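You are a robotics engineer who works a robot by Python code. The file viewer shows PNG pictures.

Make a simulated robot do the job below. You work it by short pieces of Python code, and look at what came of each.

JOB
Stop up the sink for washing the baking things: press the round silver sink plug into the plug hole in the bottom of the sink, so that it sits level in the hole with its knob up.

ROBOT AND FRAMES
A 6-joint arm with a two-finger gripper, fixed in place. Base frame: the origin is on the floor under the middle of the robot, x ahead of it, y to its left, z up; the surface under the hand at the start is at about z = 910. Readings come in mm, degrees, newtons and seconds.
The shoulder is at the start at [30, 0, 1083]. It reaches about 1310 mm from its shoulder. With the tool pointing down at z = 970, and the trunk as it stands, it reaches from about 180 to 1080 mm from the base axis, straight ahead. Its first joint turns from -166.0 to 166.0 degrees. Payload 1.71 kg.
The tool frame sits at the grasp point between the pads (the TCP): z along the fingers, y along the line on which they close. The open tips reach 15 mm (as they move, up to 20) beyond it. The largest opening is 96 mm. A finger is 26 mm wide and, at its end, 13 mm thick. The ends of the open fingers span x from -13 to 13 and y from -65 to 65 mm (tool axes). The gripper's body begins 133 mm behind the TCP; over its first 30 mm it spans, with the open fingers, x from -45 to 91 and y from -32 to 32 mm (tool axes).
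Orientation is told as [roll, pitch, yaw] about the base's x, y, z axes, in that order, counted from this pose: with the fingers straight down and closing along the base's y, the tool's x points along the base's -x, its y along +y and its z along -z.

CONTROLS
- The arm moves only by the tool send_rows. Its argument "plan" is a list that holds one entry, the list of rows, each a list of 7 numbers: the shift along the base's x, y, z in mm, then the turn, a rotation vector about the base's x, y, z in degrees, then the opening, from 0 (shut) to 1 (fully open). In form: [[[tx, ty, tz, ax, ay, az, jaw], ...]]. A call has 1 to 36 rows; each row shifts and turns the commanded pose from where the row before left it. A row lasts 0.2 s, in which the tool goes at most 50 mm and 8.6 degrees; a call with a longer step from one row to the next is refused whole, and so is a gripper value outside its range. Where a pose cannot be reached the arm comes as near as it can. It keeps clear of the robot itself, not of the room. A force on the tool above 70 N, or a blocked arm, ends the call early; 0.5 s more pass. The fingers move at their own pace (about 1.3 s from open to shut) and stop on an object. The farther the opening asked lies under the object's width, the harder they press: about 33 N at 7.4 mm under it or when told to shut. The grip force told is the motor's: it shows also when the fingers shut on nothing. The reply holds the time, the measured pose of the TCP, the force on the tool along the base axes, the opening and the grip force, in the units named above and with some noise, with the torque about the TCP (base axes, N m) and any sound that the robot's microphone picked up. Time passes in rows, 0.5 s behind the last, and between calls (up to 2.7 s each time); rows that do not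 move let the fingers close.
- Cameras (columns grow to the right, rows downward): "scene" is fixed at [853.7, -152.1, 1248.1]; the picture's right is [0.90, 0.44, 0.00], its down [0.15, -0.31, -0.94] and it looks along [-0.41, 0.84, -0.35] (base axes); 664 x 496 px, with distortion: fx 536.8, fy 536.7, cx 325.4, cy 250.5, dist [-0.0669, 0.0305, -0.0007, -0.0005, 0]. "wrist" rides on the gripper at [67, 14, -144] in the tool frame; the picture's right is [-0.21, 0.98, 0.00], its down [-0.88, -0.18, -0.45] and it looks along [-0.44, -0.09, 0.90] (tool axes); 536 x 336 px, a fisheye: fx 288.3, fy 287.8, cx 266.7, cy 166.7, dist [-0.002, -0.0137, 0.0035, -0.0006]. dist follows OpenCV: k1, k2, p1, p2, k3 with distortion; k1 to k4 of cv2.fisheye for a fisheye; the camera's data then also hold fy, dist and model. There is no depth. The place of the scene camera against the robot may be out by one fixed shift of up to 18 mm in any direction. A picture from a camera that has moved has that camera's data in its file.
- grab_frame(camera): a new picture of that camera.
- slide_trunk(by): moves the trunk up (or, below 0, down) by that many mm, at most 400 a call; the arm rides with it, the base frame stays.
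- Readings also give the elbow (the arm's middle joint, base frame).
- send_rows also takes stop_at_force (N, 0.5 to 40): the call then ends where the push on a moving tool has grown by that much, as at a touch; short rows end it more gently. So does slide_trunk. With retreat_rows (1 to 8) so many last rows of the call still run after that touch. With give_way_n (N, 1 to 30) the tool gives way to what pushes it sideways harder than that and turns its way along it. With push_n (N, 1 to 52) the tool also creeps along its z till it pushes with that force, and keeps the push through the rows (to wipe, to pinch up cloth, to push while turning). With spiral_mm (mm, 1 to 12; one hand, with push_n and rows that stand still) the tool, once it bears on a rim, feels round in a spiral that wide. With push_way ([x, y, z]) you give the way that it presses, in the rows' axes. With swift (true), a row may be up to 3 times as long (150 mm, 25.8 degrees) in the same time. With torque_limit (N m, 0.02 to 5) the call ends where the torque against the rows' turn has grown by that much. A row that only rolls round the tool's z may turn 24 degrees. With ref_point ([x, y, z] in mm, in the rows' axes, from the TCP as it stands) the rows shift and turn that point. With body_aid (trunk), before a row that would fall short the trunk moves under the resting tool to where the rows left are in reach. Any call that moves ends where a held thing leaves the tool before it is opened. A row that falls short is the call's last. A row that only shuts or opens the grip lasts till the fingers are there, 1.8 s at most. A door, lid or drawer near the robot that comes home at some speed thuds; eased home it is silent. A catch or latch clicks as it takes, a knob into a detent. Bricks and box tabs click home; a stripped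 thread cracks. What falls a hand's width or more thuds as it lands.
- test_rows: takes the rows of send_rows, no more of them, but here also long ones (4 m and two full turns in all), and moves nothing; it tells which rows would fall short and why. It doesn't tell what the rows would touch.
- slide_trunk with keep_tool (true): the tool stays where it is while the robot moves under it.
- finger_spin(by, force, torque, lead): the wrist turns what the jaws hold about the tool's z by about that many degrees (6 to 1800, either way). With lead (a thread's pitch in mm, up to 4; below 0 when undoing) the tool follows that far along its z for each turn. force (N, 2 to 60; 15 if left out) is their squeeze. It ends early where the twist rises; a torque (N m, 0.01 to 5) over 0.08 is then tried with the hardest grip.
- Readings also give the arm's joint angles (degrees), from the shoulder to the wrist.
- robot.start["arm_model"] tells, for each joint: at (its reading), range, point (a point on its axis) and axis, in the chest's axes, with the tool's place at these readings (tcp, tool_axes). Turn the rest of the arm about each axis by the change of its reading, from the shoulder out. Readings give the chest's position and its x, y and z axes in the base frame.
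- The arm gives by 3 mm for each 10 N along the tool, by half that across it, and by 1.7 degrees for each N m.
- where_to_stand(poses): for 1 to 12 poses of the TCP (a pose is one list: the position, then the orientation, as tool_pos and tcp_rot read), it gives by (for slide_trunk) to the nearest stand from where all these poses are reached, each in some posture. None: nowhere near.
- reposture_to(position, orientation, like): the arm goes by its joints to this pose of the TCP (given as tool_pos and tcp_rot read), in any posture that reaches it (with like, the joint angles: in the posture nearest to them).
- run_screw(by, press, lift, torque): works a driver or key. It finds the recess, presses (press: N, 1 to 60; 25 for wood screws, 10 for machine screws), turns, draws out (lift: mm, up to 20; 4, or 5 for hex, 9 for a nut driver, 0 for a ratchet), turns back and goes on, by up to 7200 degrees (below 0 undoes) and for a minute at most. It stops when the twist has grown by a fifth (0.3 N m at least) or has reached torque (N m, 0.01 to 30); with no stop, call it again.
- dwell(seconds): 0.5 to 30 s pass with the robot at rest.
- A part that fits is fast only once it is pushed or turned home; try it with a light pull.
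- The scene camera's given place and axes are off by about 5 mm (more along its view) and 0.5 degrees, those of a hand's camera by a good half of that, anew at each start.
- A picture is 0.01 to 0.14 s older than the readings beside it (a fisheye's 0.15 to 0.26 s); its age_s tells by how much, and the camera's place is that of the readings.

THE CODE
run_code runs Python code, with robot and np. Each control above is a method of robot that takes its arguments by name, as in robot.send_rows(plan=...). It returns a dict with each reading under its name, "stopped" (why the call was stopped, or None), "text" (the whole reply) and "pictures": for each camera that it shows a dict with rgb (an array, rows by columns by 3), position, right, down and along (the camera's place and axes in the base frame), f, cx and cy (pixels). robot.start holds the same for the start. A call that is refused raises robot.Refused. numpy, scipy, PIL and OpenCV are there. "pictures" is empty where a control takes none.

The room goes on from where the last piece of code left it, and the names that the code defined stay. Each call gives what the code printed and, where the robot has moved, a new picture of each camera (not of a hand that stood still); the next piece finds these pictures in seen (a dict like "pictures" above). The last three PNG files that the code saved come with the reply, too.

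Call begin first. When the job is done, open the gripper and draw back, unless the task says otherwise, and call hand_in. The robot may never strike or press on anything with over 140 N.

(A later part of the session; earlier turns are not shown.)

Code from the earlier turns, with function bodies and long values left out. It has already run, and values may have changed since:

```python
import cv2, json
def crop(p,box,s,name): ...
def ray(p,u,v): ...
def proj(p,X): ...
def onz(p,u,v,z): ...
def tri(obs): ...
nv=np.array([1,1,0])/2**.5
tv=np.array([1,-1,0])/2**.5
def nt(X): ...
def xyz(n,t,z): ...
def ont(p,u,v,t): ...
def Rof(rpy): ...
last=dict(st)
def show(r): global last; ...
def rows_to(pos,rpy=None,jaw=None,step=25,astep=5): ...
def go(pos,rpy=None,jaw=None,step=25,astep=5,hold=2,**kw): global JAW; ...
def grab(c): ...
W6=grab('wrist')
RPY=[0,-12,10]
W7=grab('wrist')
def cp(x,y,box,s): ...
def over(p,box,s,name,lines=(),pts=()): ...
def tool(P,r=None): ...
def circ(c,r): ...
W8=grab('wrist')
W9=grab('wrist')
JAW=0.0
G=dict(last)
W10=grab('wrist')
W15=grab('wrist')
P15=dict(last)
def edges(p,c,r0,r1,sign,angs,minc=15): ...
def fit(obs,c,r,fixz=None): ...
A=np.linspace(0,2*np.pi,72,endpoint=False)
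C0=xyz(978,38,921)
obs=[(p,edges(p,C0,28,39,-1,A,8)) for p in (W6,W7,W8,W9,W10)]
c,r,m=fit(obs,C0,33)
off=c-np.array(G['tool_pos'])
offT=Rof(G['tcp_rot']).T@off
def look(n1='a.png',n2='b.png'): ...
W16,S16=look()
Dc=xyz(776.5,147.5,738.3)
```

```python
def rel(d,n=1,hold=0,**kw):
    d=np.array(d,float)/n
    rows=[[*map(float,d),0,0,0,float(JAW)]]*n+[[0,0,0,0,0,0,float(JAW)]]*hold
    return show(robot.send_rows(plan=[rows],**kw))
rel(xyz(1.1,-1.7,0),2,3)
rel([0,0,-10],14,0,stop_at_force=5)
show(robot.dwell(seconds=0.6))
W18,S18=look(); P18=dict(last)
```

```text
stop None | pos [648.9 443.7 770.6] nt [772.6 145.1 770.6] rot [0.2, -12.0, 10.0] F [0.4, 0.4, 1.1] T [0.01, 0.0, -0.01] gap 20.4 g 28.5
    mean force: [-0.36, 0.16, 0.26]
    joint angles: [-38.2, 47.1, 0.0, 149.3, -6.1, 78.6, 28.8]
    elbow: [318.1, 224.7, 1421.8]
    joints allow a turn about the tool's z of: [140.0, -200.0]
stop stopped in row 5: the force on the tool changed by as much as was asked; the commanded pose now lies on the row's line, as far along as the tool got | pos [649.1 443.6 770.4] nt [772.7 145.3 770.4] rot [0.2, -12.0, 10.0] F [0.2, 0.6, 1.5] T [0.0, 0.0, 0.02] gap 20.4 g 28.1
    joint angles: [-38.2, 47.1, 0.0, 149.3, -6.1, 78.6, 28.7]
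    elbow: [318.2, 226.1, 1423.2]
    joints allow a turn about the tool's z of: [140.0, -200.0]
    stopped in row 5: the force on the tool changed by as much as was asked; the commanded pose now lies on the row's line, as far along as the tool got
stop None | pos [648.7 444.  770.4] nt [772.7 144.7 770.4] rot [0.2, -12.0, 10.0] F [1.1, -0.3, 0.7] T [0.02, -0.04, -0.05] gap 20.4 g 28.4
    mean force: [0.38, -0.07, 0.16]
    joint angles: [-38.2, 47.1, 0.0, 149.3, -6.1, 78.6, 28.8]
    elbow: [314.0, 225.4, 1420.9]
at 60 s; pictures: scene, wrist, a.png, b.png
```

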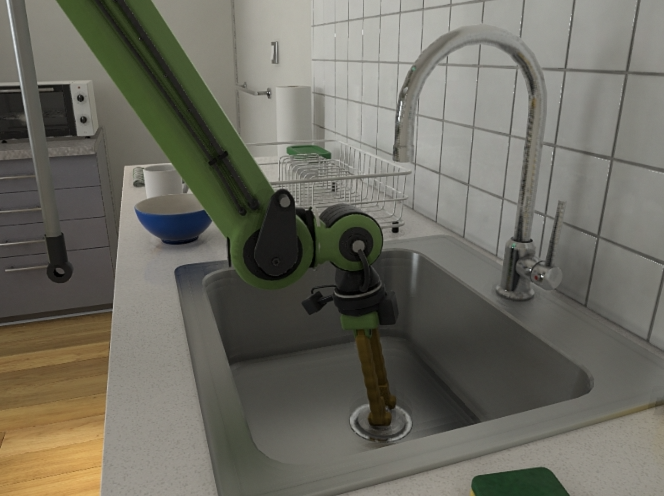

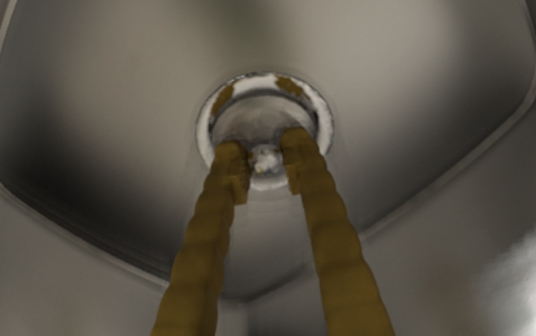

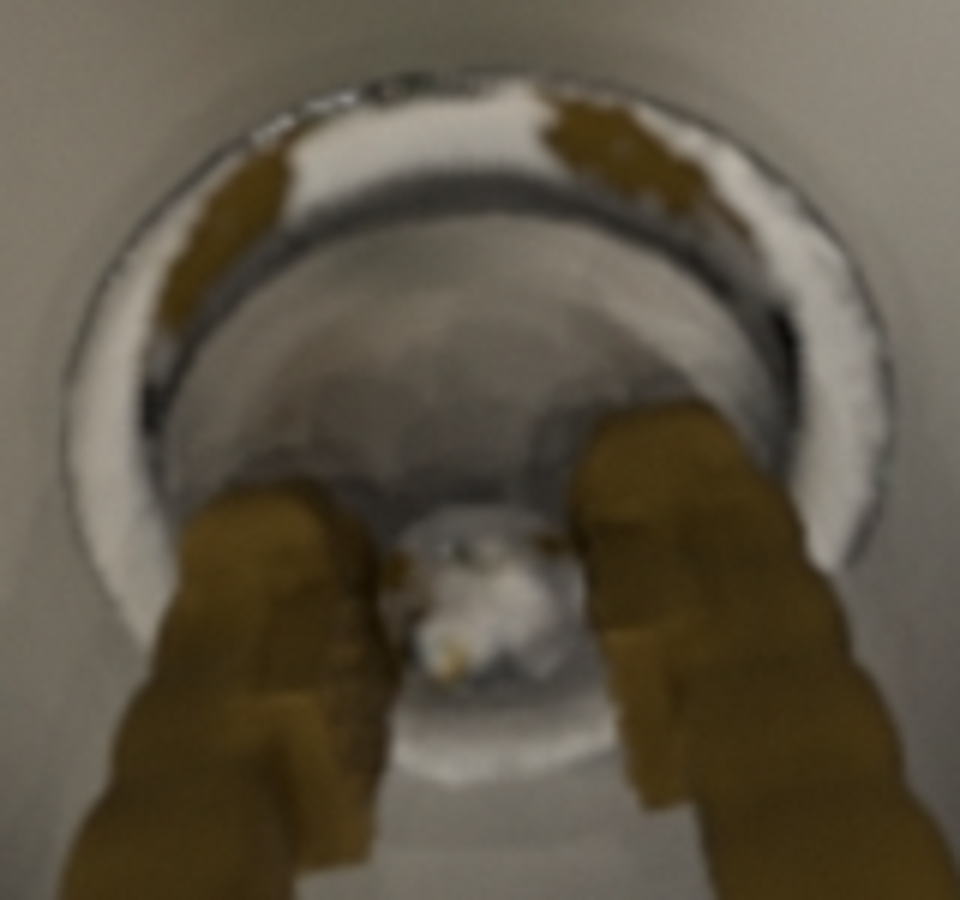

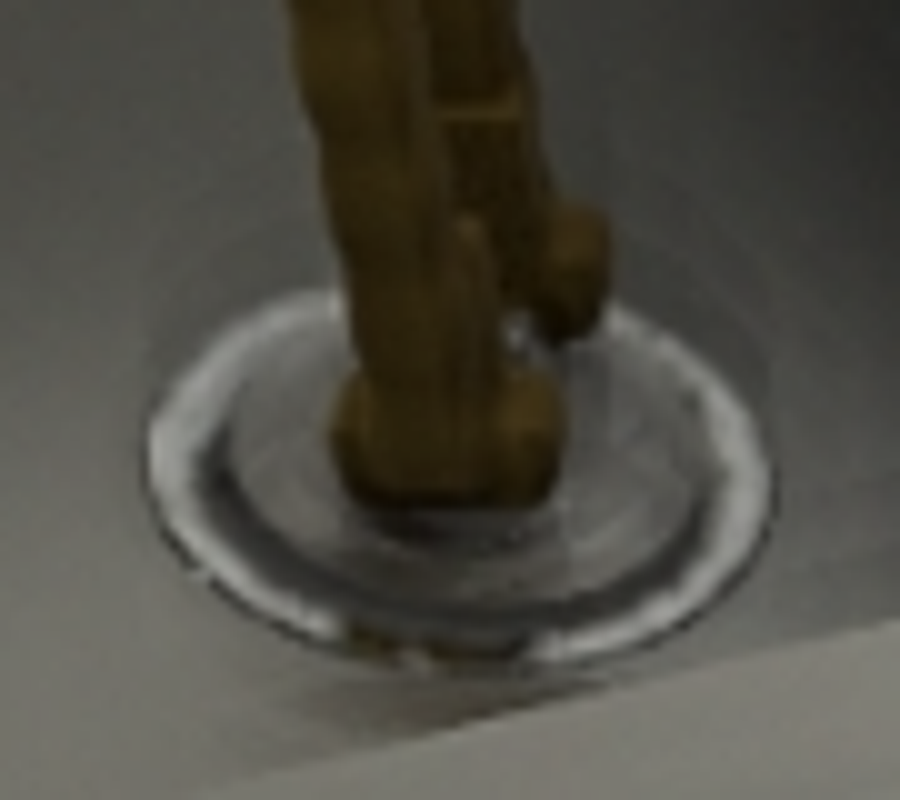

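```python
def mf(r):
    for l in r['text'].split('\n'):
        if l.startswith('mean force'): return np.array(json.loads(l.split(':')[1]))
    return np.array(r['force'])
def quiet(rows,**kw):
    global last
    r=robot.send_rows(plan=[rows],**kw); last=r
    ex=[l for l in r['text'].split('\n') if any(w in l for w in ('sound','click','thud','stopped','heard'))]
    print(nt(r['tool_pos']),r['tcp_rot'],'F',nt(mf(r)),'T',r['ft_torque'],r['finger_gap'],ex); return r
for i in range(7):
    r=quiet([[0,0,-1.0,0,0,0,0.0]]+[[0,0,0,0,0,0,0.0]]*3)
    if np.linalg.norm(mf(r))>16: break
W19,S19=look(); P19=dict(last)
```

```text
[772.9 144.7 770.4] [0.2, -12.0, 10.0] F [-1.8  0.8  2.6] T [-0.05, 0.03, 0.03] 20.4 []
[772.7 144.7 770.3] [0.3, -12.1, 10.0] F [ 2.4 -0.4  5.8] T [-0.01, -0.01, 0.0] 20.4 []
[772.6 144.7 770.3] [0.3, -12.1, 10.0] F [ 2.7 -0.4  8.9] T [0.0, -0.03, 0.03] 20.4 []
[772.7 144.6 770.3] [0.3, -12.1, 10.0] F [-1.5  0.9 11.2] T [-0.01, -0.01, 0.0] 20.4 []
[772.7 144.7 770.2] [0.4, -12.1, 10.0] F [ 0.6 -1.1 14.4] T [0.06, -0.01, 0.04] 20.4 []
[771.5 143.7 767.8] [0.3, -12.0, 10.0] F [-0.5  0.8  9.9] T [-0.06, 0.02, 0.01] 18.3 []
[771.3 143.7 767.7] [0.3, -12.1, 10.0] F [ 3.  -0.1 11.7] T [-0.01, -0.01, -0.02] 18.3 []
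at 66 s; pictures: scene, wrist, a.png, b.png
```

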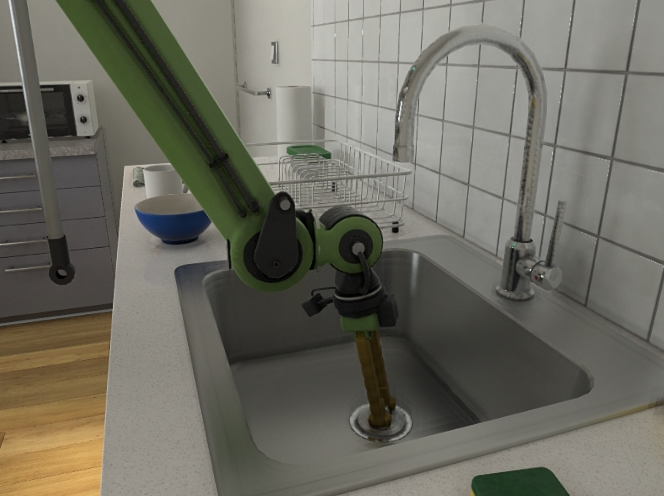

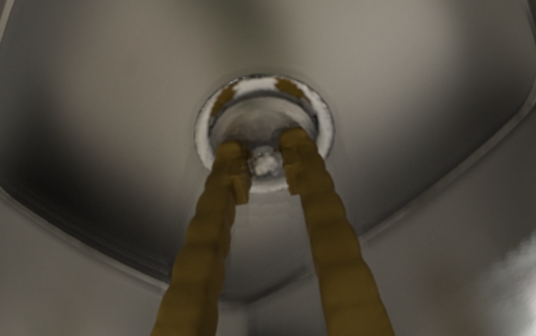

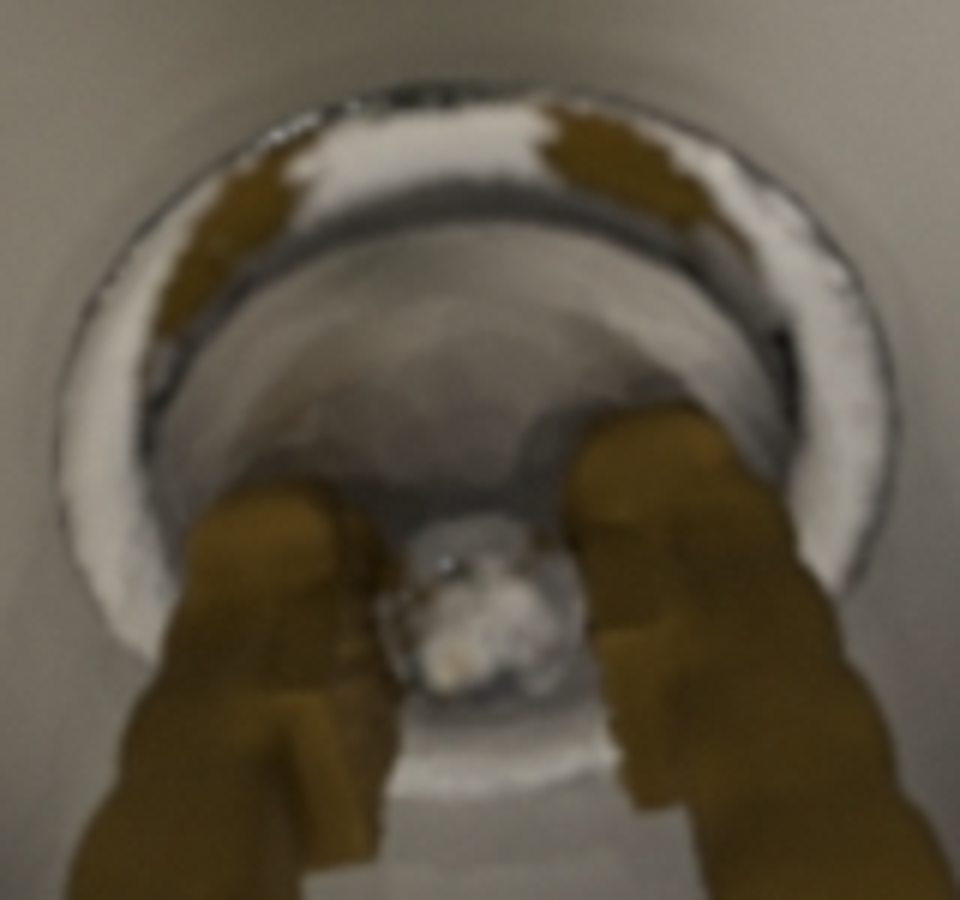

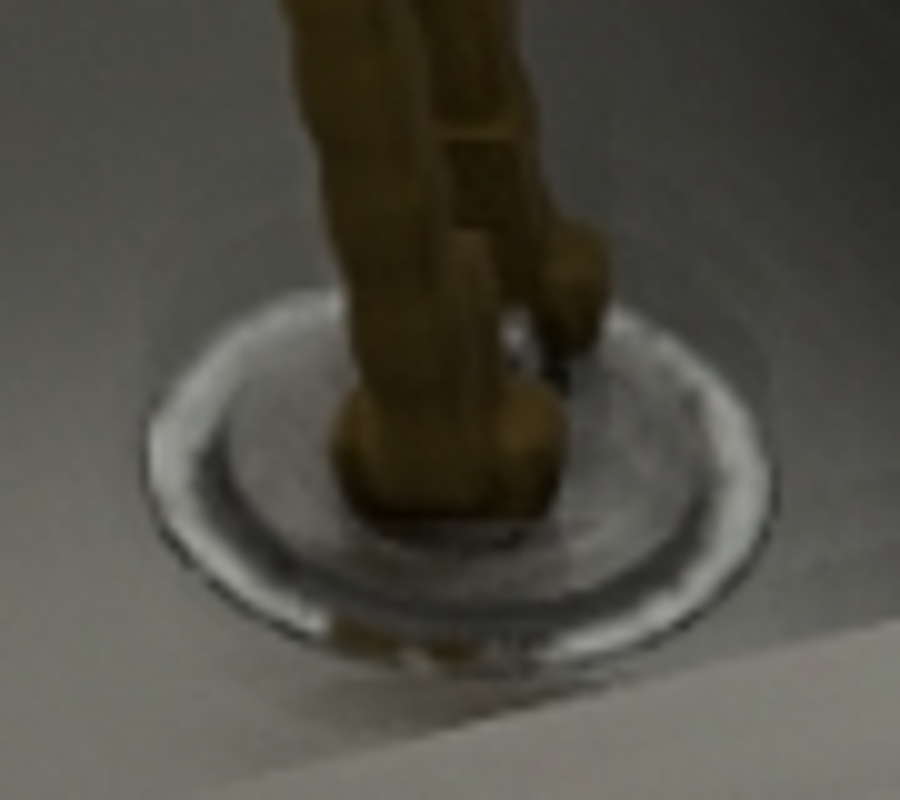

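```python
def step(d,h=3):
    return quiet([[*map(float,d),0,0,0,float(JAW)]]+[[0,0,0,0,0,0,float(JAW)]]*h)
step([0,0,2.5])
for nm,v in (('+n',nv),('-n',-nv),('+t',tv),('-t',-tv)):
    print(nm); k=0
    for i in range(4):
        r=step(v*1.0); k+=1
        if abs(mf(r)@v)>7: break
    step(-v*k)
W20,S20=look()
```

```text
[771.4 143.8 767.8] [0.3, -12.0, 10.0] F [-0.9 -1.8  5.8] T [-0.04, 0.04, -0.01] 18.3 []
+n
[771.5 143.8 767.8] [0.3, -12.0, 10.0] F [-2.   1.4  5.3] T [-0.03, 0.03, 0.0] 18.3 []
[772.2 143.7 767.8] [0.3, -12.0, 10.0] F [-3.2  0.2  5.4] T [-0.07, 0.0, -0.02] 18.3 []
[773.3 143.3 766.2] [0.3, -12.0, 10.0] F [-3.8  0.2  5.4] T [-0.08, 0.02, -0.01] 18.3 []
[775.4 145.  766.5] [0.3, -11.9, 10.0] F [-3.  -0.4  5.5] T [-0.04, 0.05, 0.01] 18.3 []
[773.4 145.2 767. ] [0.4, -12.0, 10.0] F [ 2.3 -0.5  6.1] T [-0.01, 0.05, 0.01] 18.3 []
-n
[773.4 143.8 767. ] [0.3, -12.1, 10.0] F [3.  0.  6.3] T [-0.02, -0.01, -0.01] 18.2 []
[771.2 144.5 766.8] [0.3, -12.0, 10.0] F [1.9 0.3 3.3] T [-0.05, 0.01, 0.02] 18.2 []
[770.5 145.5 768.6] [0.3, -12.0, 10.0] F [ 1.9 -0.2  3.4] T [-0.06, 0.02, -0.01] 18.2 []
[770.6 144.8 767. ] [0.3, -12.1, 10.0] F [ 3.6 -0.1  5.6] T [-0.03, -0.01, 0.01] 18.2 []
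[771.7 145.4 767.8] [0.3, -11.9, 10.0] F [-1.3  0.   3. ] T [-0.06, 0.05, 0.02] 18.2 []
+t
[771.8 145.6 767.8] [0.3, -11.9, 9.9] F [-1.2 -1.6  2.8] T [-0.06, 0.09, -0.03] 18.2 []
[771.6 145.9 767.4] [0.3, -11.9, 10.0] F [-0.1 -1.8  3. ] T [-0.04, 0.1, -0.04] 18.2 []
[771.5 146.6 767.4] [0.4, -11.9, 10.0] F [-0.1 -3.6  5.9] T [-0.02, 0.1, -0.05] 18.2 []
[771.9 147.4 767.2] [0.4, -11.9, 10.0] F [-0.1 -3.4  5.8] T [-0.03, 0.07, -0.03] 18.2 []
[772.  146.7 767.8] [0.2, -12.0, 10.1] F [-0.3  3.3  6.2] T [-0.1, 0.03, 0.04] 18.2 []
-t
[772.  146.1 767.8] [0.2, -12.0, 10.1] F [0.1 4.2 6.5] T [-0.1, -0.01, 0.05] 18.2 []
[772.7 142.6 767.9] [0.2, -12.0, 10.1] F [-0.5  3.5  6.2] T [-0.09, 0.04, 0.03] 18.2 []
[772.6 142.  767.9] [0.2, -12.0, 10.1] F [0.2 4.2 6.7] T [-0.09, 0.04, 0.06] 18.2 []
[772.  142.  766.9] [0.2, -12.0, 10.1] F [0.3 4.5 6.6] T [-0.09, 0.03, 0.07] 18.2 []
[771.9 142.7 768.1] [0.4, -11.9, 9.9] F [ 0.3 -3.7  6.4] T [-0.05, 0.08, -0.02] 18.2 []
at 85 s; pictures: scene, wrist, a.png, b.png
```

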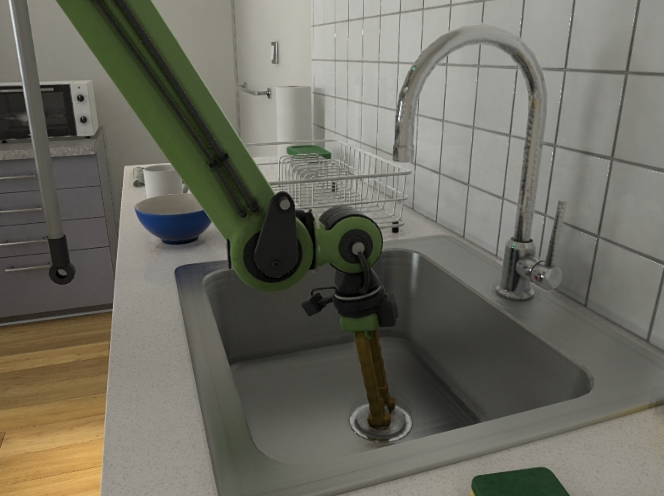

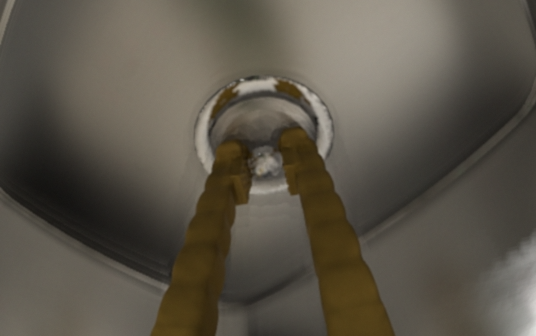

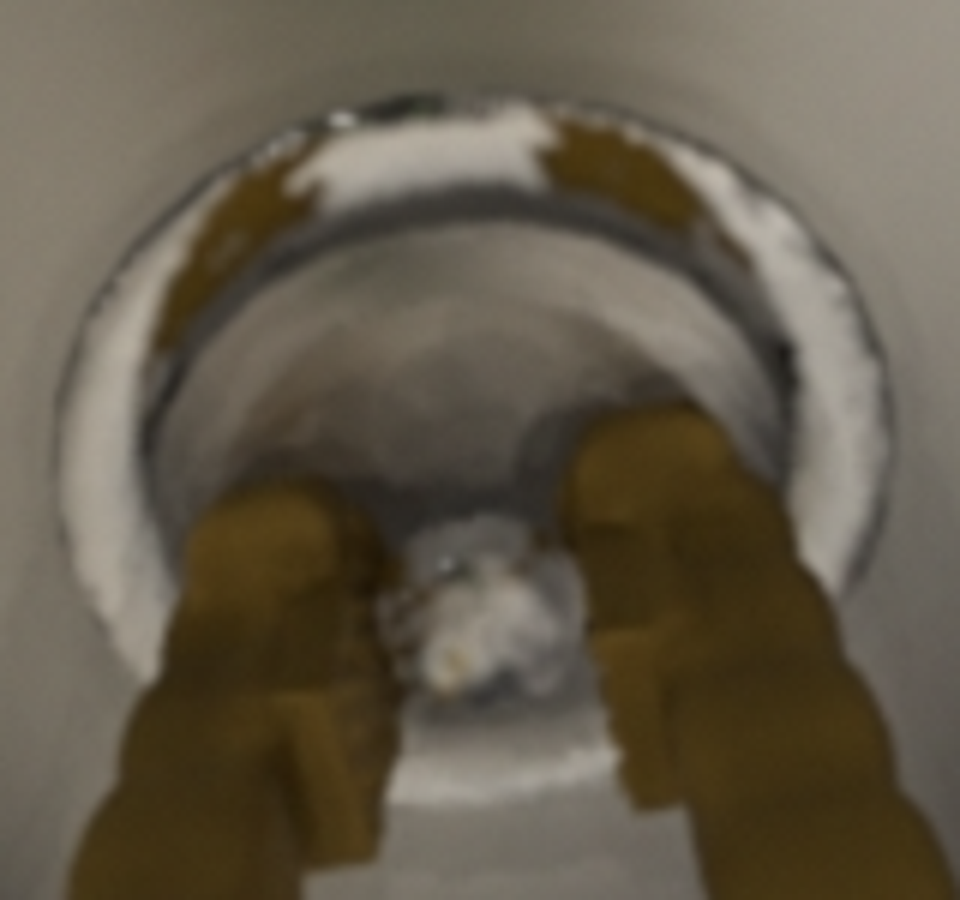

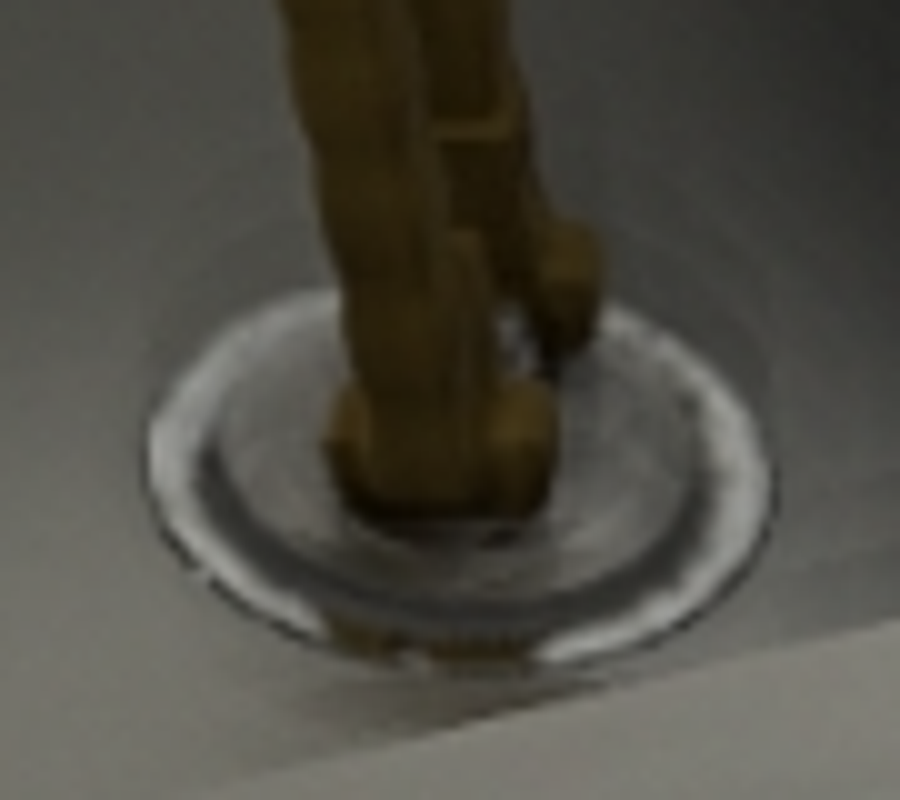

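```python
step([0,0,1.0])
for nm,v in (('+t',tv),('-t',-tv),('+n',nv),('-n',-nv)):
    print(nm); k=0
    for i in range(6):
        s=3.0 if i==0 else 1.2
        r=step(v*s); k+=s
        if -(mf(r)@v)>7: break
    print('  went',k)
    step(-v*k)
W21,S21=look()
```

```text
[772.  143.  768.1] [0.3, -11.9, 10.0] F [-0.9 -1.3  3. ] T [-0.03, 0.11, -0.02] 18.2 []
+t
[772.2 147.6 767.6] [0.3, -12.0, 10.0] F [ 0.5 -1.1  3.2] T [-0.07, 0.04, -0.01] 18.2 []
[773.4 148.9 767.8] [0.3, -11.9, 10.0] F [-0.3 -1.8  3.3] T [-0.06, 0.1, -0.02] 18.2 []
[772.6 150.6 768.3] [0.3, -12.0, 10.0] F [ 0.1 -0.2  0.3] T [-0.03, 0.02, 0.0] 18.2 []
[772.4 150.8 767.2] [0.3, -12.0, 9.9] F [ 1.1 -1.5  3.1] T [-0.02, 0.02, -0.02] 18.2 []
[773.2 151.5 766.3] [0.3, -11.9, 9.9] F [-0.  -2.3  3.2] T [0.0, 0.09, -0.03] 18.2 []
[773.5 153.1 767.7] [0.3, -11.9, 9.9] F [-0.3 -1.7  2.8] T [-0.03, 0.08, -0.02] 18.2 []
  went 9.0
[772.5 145.7 767. ] [0.3, -12.0, 10.0] F [ 0.7 -0.1  1.9] T [-0.07, 0.07, 0.01] 18.2 []
-t
[772.2 141.6 767.6] [0.3, -11.9, 10.0] F [0.4 1.1 3. ] T [-0.09, 0.07, 0.02] 18.2 []
[772.9 139.5 766.4] [0.3, -12.0, 10.0] F [-0.2  0.5  0.3] T [-0.04, 0.02, 0.02] 18.2 []
[772.9 139.4 766.4] [0.3, -12.0, 10.1] F [1.2 2.  3.5] T [-0.06, 0.08, 0.09] 18.2 []
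[773. 139. 767.] [0.3, -11.9, 10.1] F [0.1 1.5 3.5] T [-0.07, 0.04, 0.03] 18.2 []
[772.5 137.7 766.7] [0.3, -11.9, 10.1] F [-0.1  1.9  3.5] T [-0.07, 0.06, 0.05] 18.2 []
[772.4 136.5 767.2] [0.3, -11.9, 10.1] F [-0.1  2.1  3.5] T [-0.09, 0.06, 0.04] 18.2 []
  went 9.0
[772.6 144.2 766.8] [0.3, -11.9, 9.9] F [-0.7 -1.5  3.1] T [-0.06, 0.1, -0.04] 18.2 []
+n
[773.8 144.9 767.6] [0.3, -11.9, 10.0] F [-1.5  0.1  3.2] T [-0.07, 0.12, 0.01] 18.2 []
[775.1 144.3 767.9] [0.3, -11.9, 10.0] F [-1.3  0.   3.2] T [-0.1, 0.09, 0.01] 18.2 []
[776.6 144.3 767.4] [0.3, -11.9, 10.0] F [-1.6  0.1  3.4] T [-0.08, 0.14, 0.01] 18.2 []
[778.1 146.1 768.1] [0.3, -11.9, 10.0] F [-1.6  0.3  3.3] T [-0.07, 0.1, 0.03] 18.2 []
[779.1 144.5 766.8] [0.3, -11.9, 10.0] F [-1.4 -0.1  3.5] T [-0.09, 0.08, -0.02] 18.2 []
[779.6 144.6 766.8] [0.3, -11.9, 10.0] F [-1.6 -0.   3.4] T [-0.08, 0.07, 0.01] 18.2 []
  went 9.0
[773.2 144.3 768.6] [0.3, -12.0, 10.0] F [-0.  -0.3  0.7] T [-0.01, 0.02, 0.04] 18.2 []
-n
[770.3 144.3 767.9] [0.3, -12.0, 10.0] F [2.3 0.2 3.6] T [-0.04, 0.07, -0.02] 18.2 []
[768.7 143.8 767.2] [0.3, -12.0, 10.0] F [ 2.  -0.2  3.2] T [-0.02, 0.07, 0.0] 18.2 []
[767.3 145.3 767. ] [0.3, -12.0, 10.0] F [-0.4  0.1  0.4] T [0.01, 0.0, 0.01] 18.2 []
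[764.8 145.  767.1] [0.3, -12.0, 10.0] F [1.9 0.1 3.2] T [-0.05, 0.06, 0.01] 18.2 []
[764.5 145.9 767.1] [0.3, -12.0, 10.0] F [2.1 0.5 3.2] T [0.02, 0.07, 0.0] 18.2 []
[762.7 144.2 768.1] [0.3, -12.0, 10.0] F [ 1.8 -0.1  3.6] T [-0.04, 0.05, 0.04] 18.2 []
  went 9.0
[771.3 144.8 766.9] [0.3, -11.9, 10.1] F [-0.9  0.5  3. ] T [-0.06, 0.07, 0.02] 18.2 []
at 111 s; pictures: scene, wrist, a.png, b.png
```

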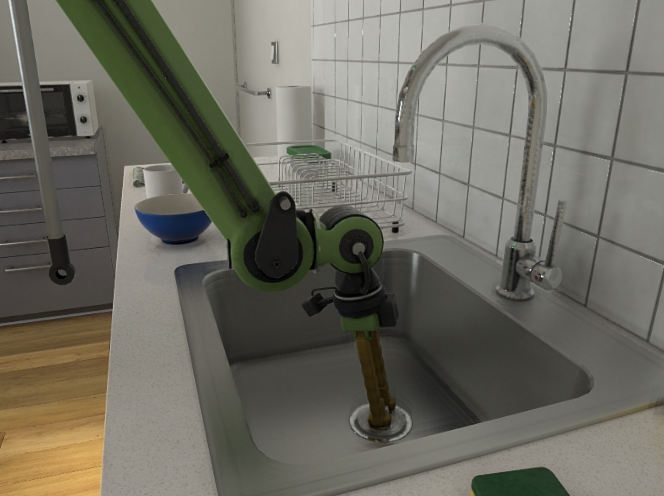

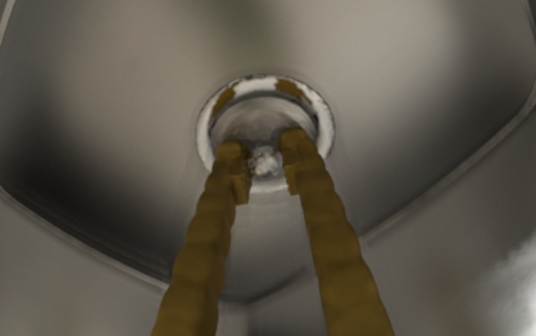

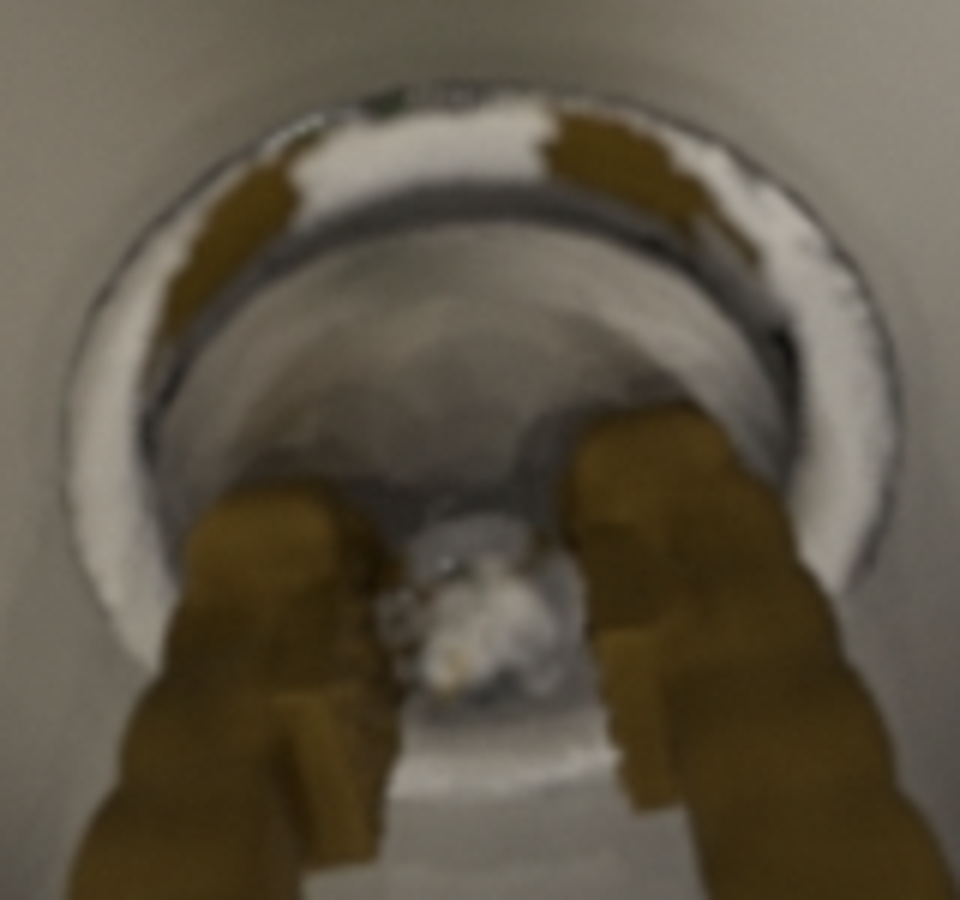

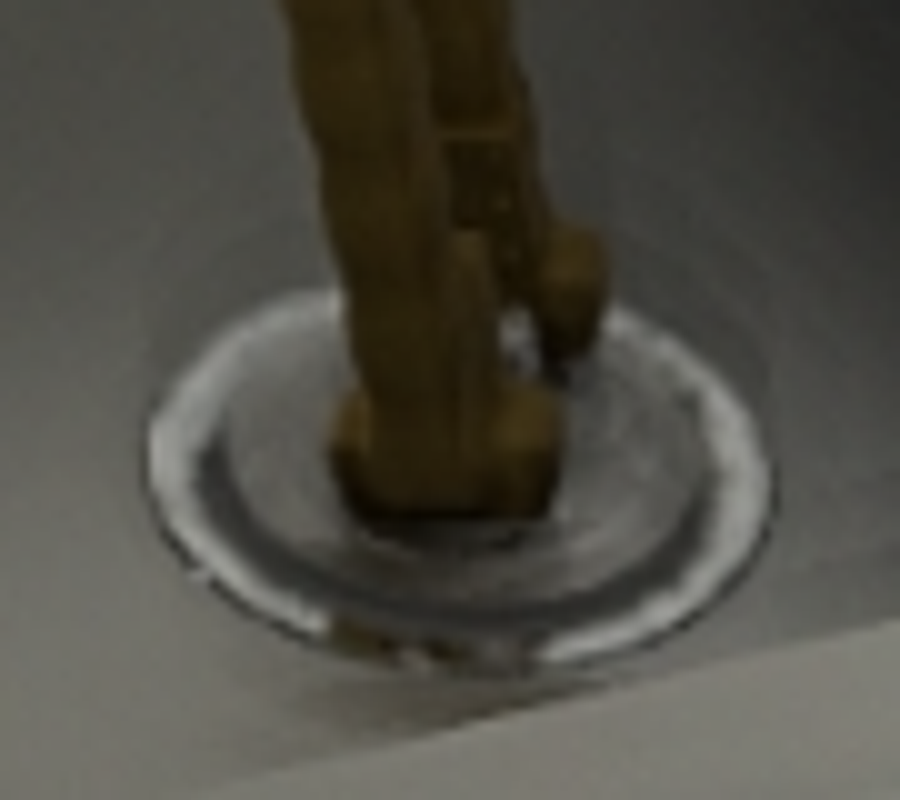

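```python
step(xyz(0.5,-0.8,0))
for i in range(12):
    r=step([0,0,-1.2])
    if np.linalg.norm(mf(r))>33: break
print(last['text'])
W22,S22=look()
```

```text
[771.6 144.7 766.9] [0.3, -11.9, 10.1] F [-1.6  0.9  2.7] T [-0.09, 0.1, 0.04] 18.2 []
[771.7 144.5 766.9] [0.2, -11.9, 10.1] F [-2.1  1.6  5.4] T [-0.08, 0.11, 0.03] 18.2 []
[771.8 144.3 765.9] [0.2, -11.9, 10.1] F [1.6 2.3 9.3] T [-0.06, 0.1, 0.03] 18.2 []
[771.8 144.2 765.9] [0.3, -11.9, 10.0] F [-0.9  1.7 11.3] T [-0.14, 0.11, 0.02] 18.2 []
[771.8 144.  765.8] [0.2, -11.9, 10.0] F [-0.8  1.7 14.4] T [-0.12, 0.1, 0.02] 18.2 []
[771.8 144.  765.8] [0.3, -11.9, 10.0] F [ 0.9 -0.9 17.6] T [-0.06, 0.14, 0.02] 18.2 []
[771.7 144.1 765.8] [0.3, -11.9, 10.0] F [ 1.3 -0.9 19.8] T [-0.05, 0.09, -0.05] 18.2 []
[771.6 144.1 765.7] [0.3, -12.0, 10.0] F [ 1.7 -0.4 22.5] T [-0.1, 0.12, -0.02] 18.2 []
[771.5 144.  765.7] [0.3, -12.0, 10.0] F [ 1.6  2.5 28.7] T [-0.11, 0.07, 0.0] 18.2 []
[772.5 143.5 766.6] [0.3, -12.0, 10.0] F [ 2.1  2.9 31.4] T [-0.07, 0.11, 0.01] 18.2 []
[772.4 143.3 766.6] [0.3, -12.0, 10.0] F [ 2.6  2.8 34.5] T [-0.09, 0.08, -0.02] 18.2 []
time: 121.0
tool_pos: [647.5, 444.8, 766.6]
tcp_rot: [0.3, -12.0, 10.0]
force: [3.9, -0.5, 34.5]
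mean force: [3.83, -0.17, 34.48]
ft_torque: [-0.09, 0.08, -0.02]
finger_gap: 18.2
grasp_force: 21.8
joint angles: [-38.3, 47.6, 0.0, 149.6, -6.2, 78.7, 28.9]
elbow: [317.5, 230.2, 1419.4]
joints allow a turn about the tool's z of: [140.0, -200.0]
trunk travel left (down, up): [-250.0, 140.0]
chest position: [16.2, -0.8, 1082.0]
chest axes: [[0.9999, 0.0, -0.0145], [0.0, 1.0, 0.0008], [0.0145, -0.0008, 0.9999]]
at 121 s; pictures: scene, wrist, a.png, b.png
```

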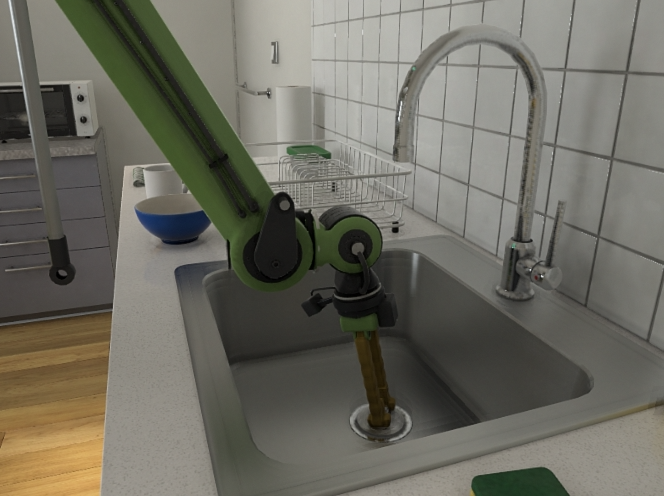

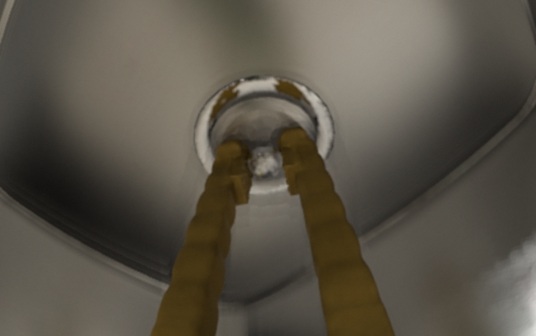

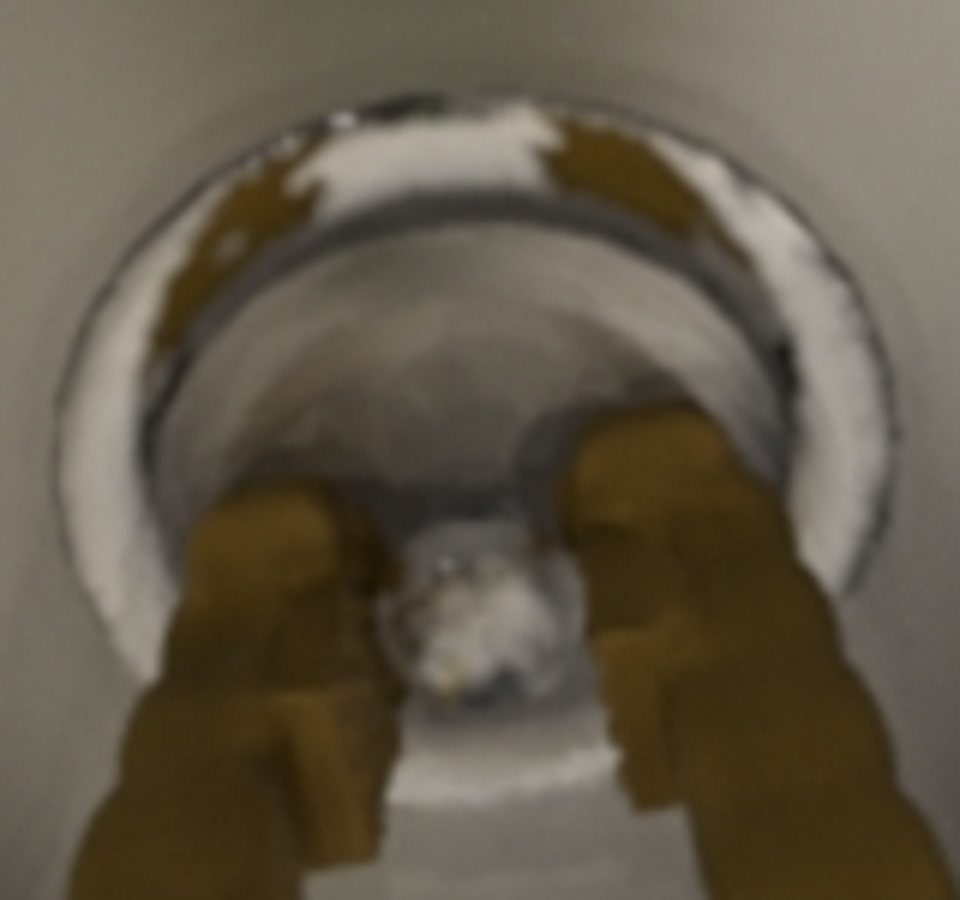

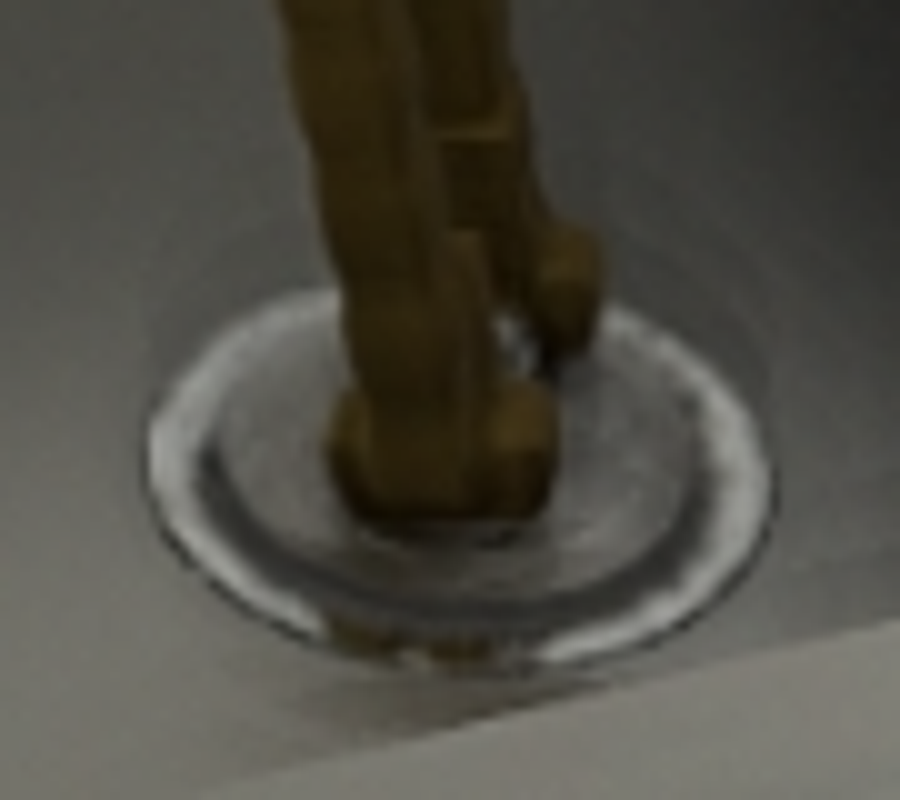

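```python
quiet([[0,0,3.0,0,0,0,0.0]]*4+[[0,0,0,0,0,0,0.0]]*3)
JAW=0.45
quiet([[0,0,0,0,0,0,0.25],[0,0,0,0,0,0,0.32],[0,0,0,0,0,0,0.45],[0,0,0,0,0,0,0.45],[0,0,0,0,0,0,0.45]])
go(np.array(last['tool_pos'])+[0,0,28],RPY,step=7,hold=3)
W23,S23=look()
go(xyz(735,205,795),RPY,step=12,hold=4,jaw=0.8)
W24=grab('wrist'); S24=grab('scene'); crop(S24,(335,375,425,455),10,'b.png'); crop(W24,(290,25,425,160),7,'c.png')
```

```text
[772.9 144.2 767.7] [0.4, -12.0, 10.0] F [0.1 0.2 0. ] T [-0.04, -0.02, -0.02] 18.2 []
[772.4 144.4 767.6] [0.3, -12.3, 9.9] F [ 0.1 -0.4  1.3] T [-0.06, 0.01, -0.01] 43.6 []
stop None | pos [647.2 445.2 794.4] nt [772.4 142.8 794.4] rot [0.2, -11.8, 10.0] F [0.1, -0.2, 0.3] T [0.0, 0.01, -0.02] gap 43.6 g 0.0
    mean force: [-0.03, 0.11, 0.34]
    joint angles: [-38.2, 44.7, 0.0, 147.0, -6.0, 78.9, 28.8]
    elbow: [306.1, 218.0, 1436.5]
    joints allow a turn about the tool's z of: [140.0, -200.0]
stop None | pos [665.5 375.1 795.9] nt [735.8 205.3 795.9] rot [-0.2, -11.9, 10.1] F [-0.5, -0.5, 0.3] T [-0.01, -0.01, 0.0] gap 76.5 g 0.0
    mean force: [0.09, 0.0, -0.13]
    joint angles: [-32.8, 43.0, 0.0, 149.2, -5.3, 78.5, 23.2]
    elbow: [318.8, 185.4, 1448.1]
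    joints allow a turn about the tool's z of: [150.0, -190.0]
at 128 s; pictures: scene, wrist, a.png, b.png, c.png
```

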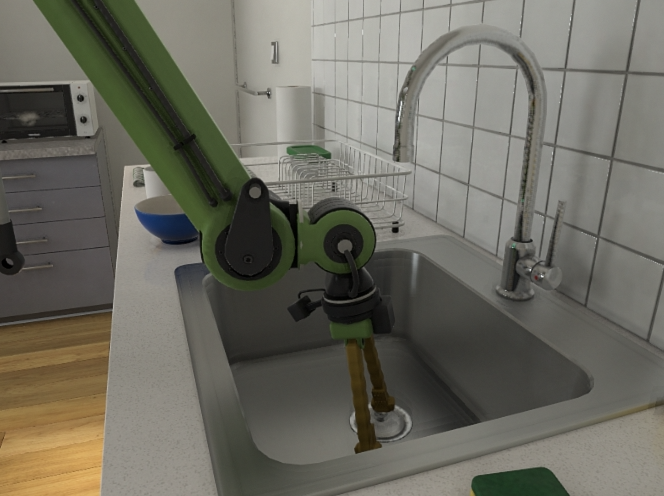

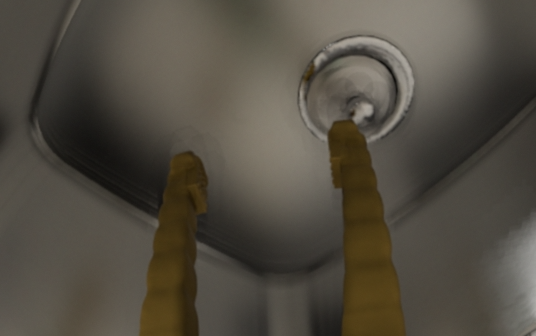

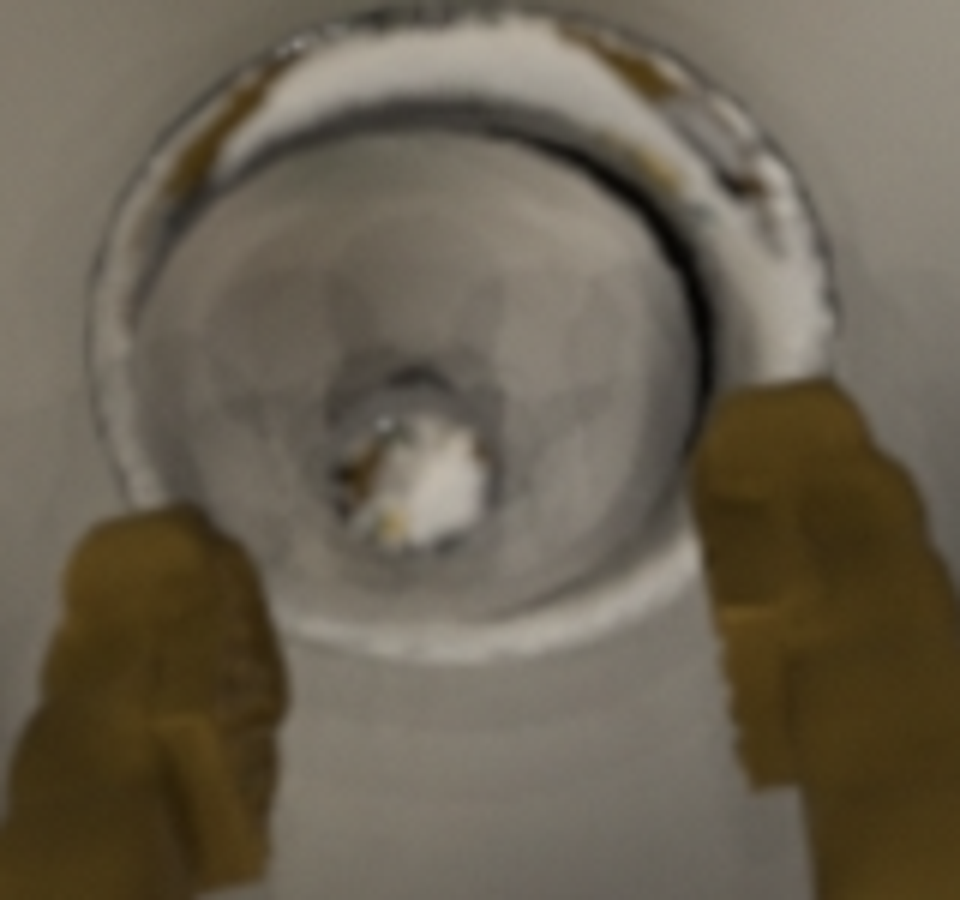

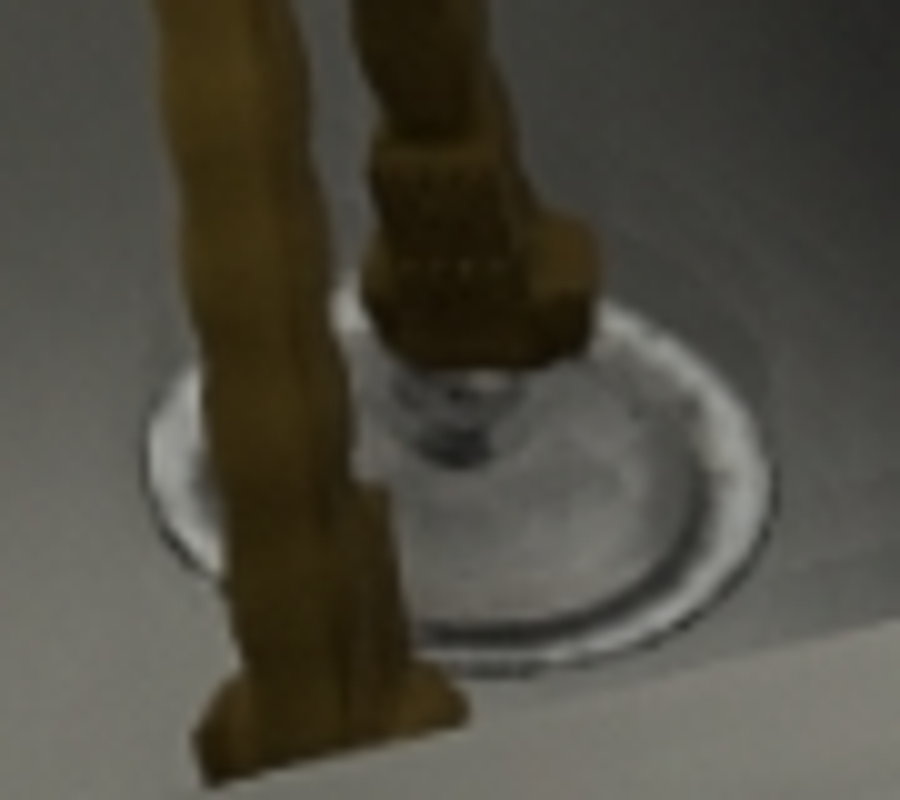

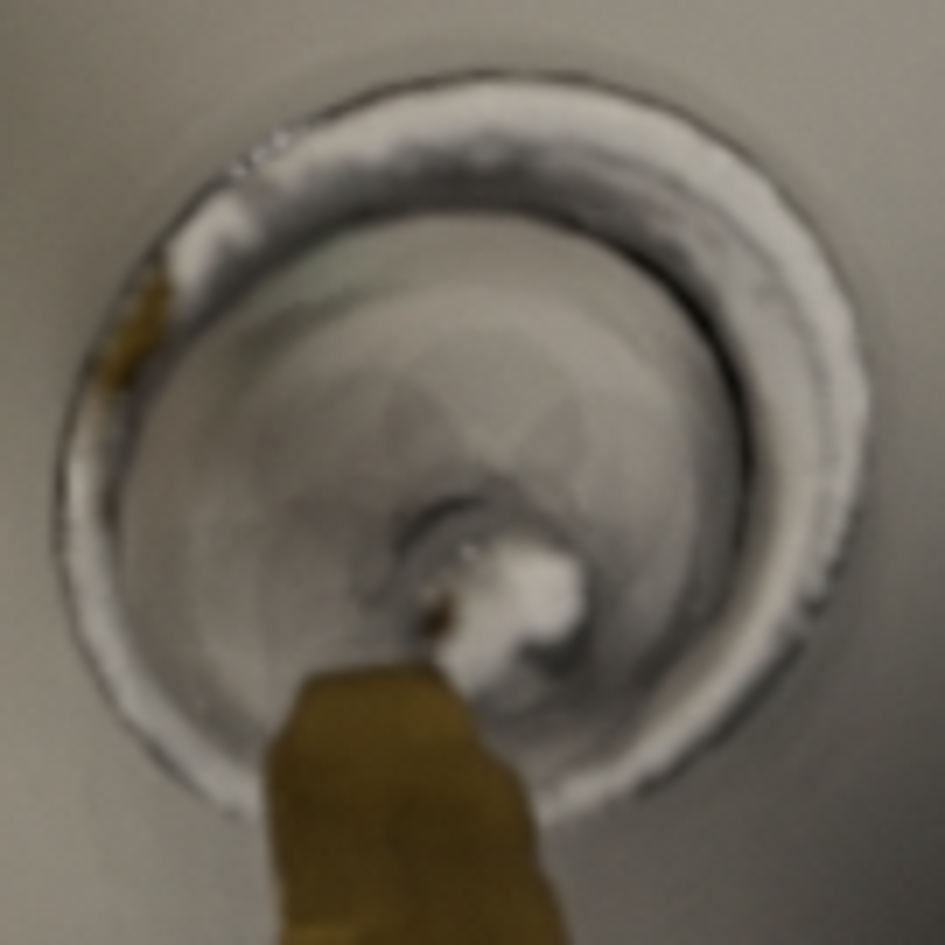

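```python
go(xyz(730,150,800),RPY,step=12,hold=0,jaw=1.0)
go(xyz(735,115,795),RPY,step=12,hold=4)
W25=grab('wrist'); S25=grab('scene')
go(xyz(790,60,800),RPY,step=12,hold=4,jaw=0.0)
show(robot.dwell(seconds=0.6))
W26=grab('wrist'); S26=grab('scene')
crop(W25,(200,100,340,230),7,'a.png'); crop(W26,(115,105,255,225),7,'b.png'); crop(S26,(335,375,425,455),10,'c.png')
```

```text
stop None | pos [622.3 408.2 798.4] nt [728.7 151.4 798.4] rot [-0.1, -12.3, 10.0] F [0.1, 0.8, 0.0] T [0.01, 0.0, -0.03] gap 95.4 g 0.1
    joint angles: [-37.4, 41.7, 0.0, 150.5, -6.3, 78.5, 28.0]
    elbow: [293.7, 203.4, 1454.4]
    joints allow a turn about the tool's z of: [140.0, -200.0]
stop None | pos [600.8 438.7 796.3] nt [735.  114.6 796.3] rot [0.3, -11.6, 10.0] F [-0.1, -0.3, 0.3] T [-0.05, 0.01, -0.01] gap 95.4 g 0.0
    mean force: [-0.04, 0.07, 0.06]
    joint angles: [-40.3, 42.3, 0.0, 150.4, -6.3, 79.2, 30.9]
    elbow: [283.9, 214.0, 1454.2]
    joints allow a turn about the tool's z of: [140.0, -200.0]
stop None | pos [601.1 516.9 799. ] nt [790.5  59.5 799. ] rot [-0.1, -12.2, 10.1] F [0.5, 0.5, 0.0] T [0.02, -0.03, -0.03] gap 0.1 g 30.2
    mean force: [-0.11, 0.23, -0.12]
    joint angles: [-45.4, 45.2, 0.0, 145.6, -7.9, 79.6, 36.1]
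    elbow: [277.0, 254.7, 1437.4]
    joints allow a turn about the tool's z of: [130.0, -200.0]
stop None | pos [601.1 516.8 799. ] nt [790.5  59.6 799. ] rot [-0.1, -12.2, 10.1] F [-0.5, -0.4, -0.2] T [0.0, 0.0, -0.03] gap 0.1 g 31.1
    mean force: [0.09, -0.13, 0.07]
    joint angles: [-45.4, 45.2, 0.0, 145.6, -7.9, 79.6, 36.1]
    elbow: [277.0, 254.7, 1437.4]
at 134 s; pictures: scene, wrist, a.png, b.png, c.png
```

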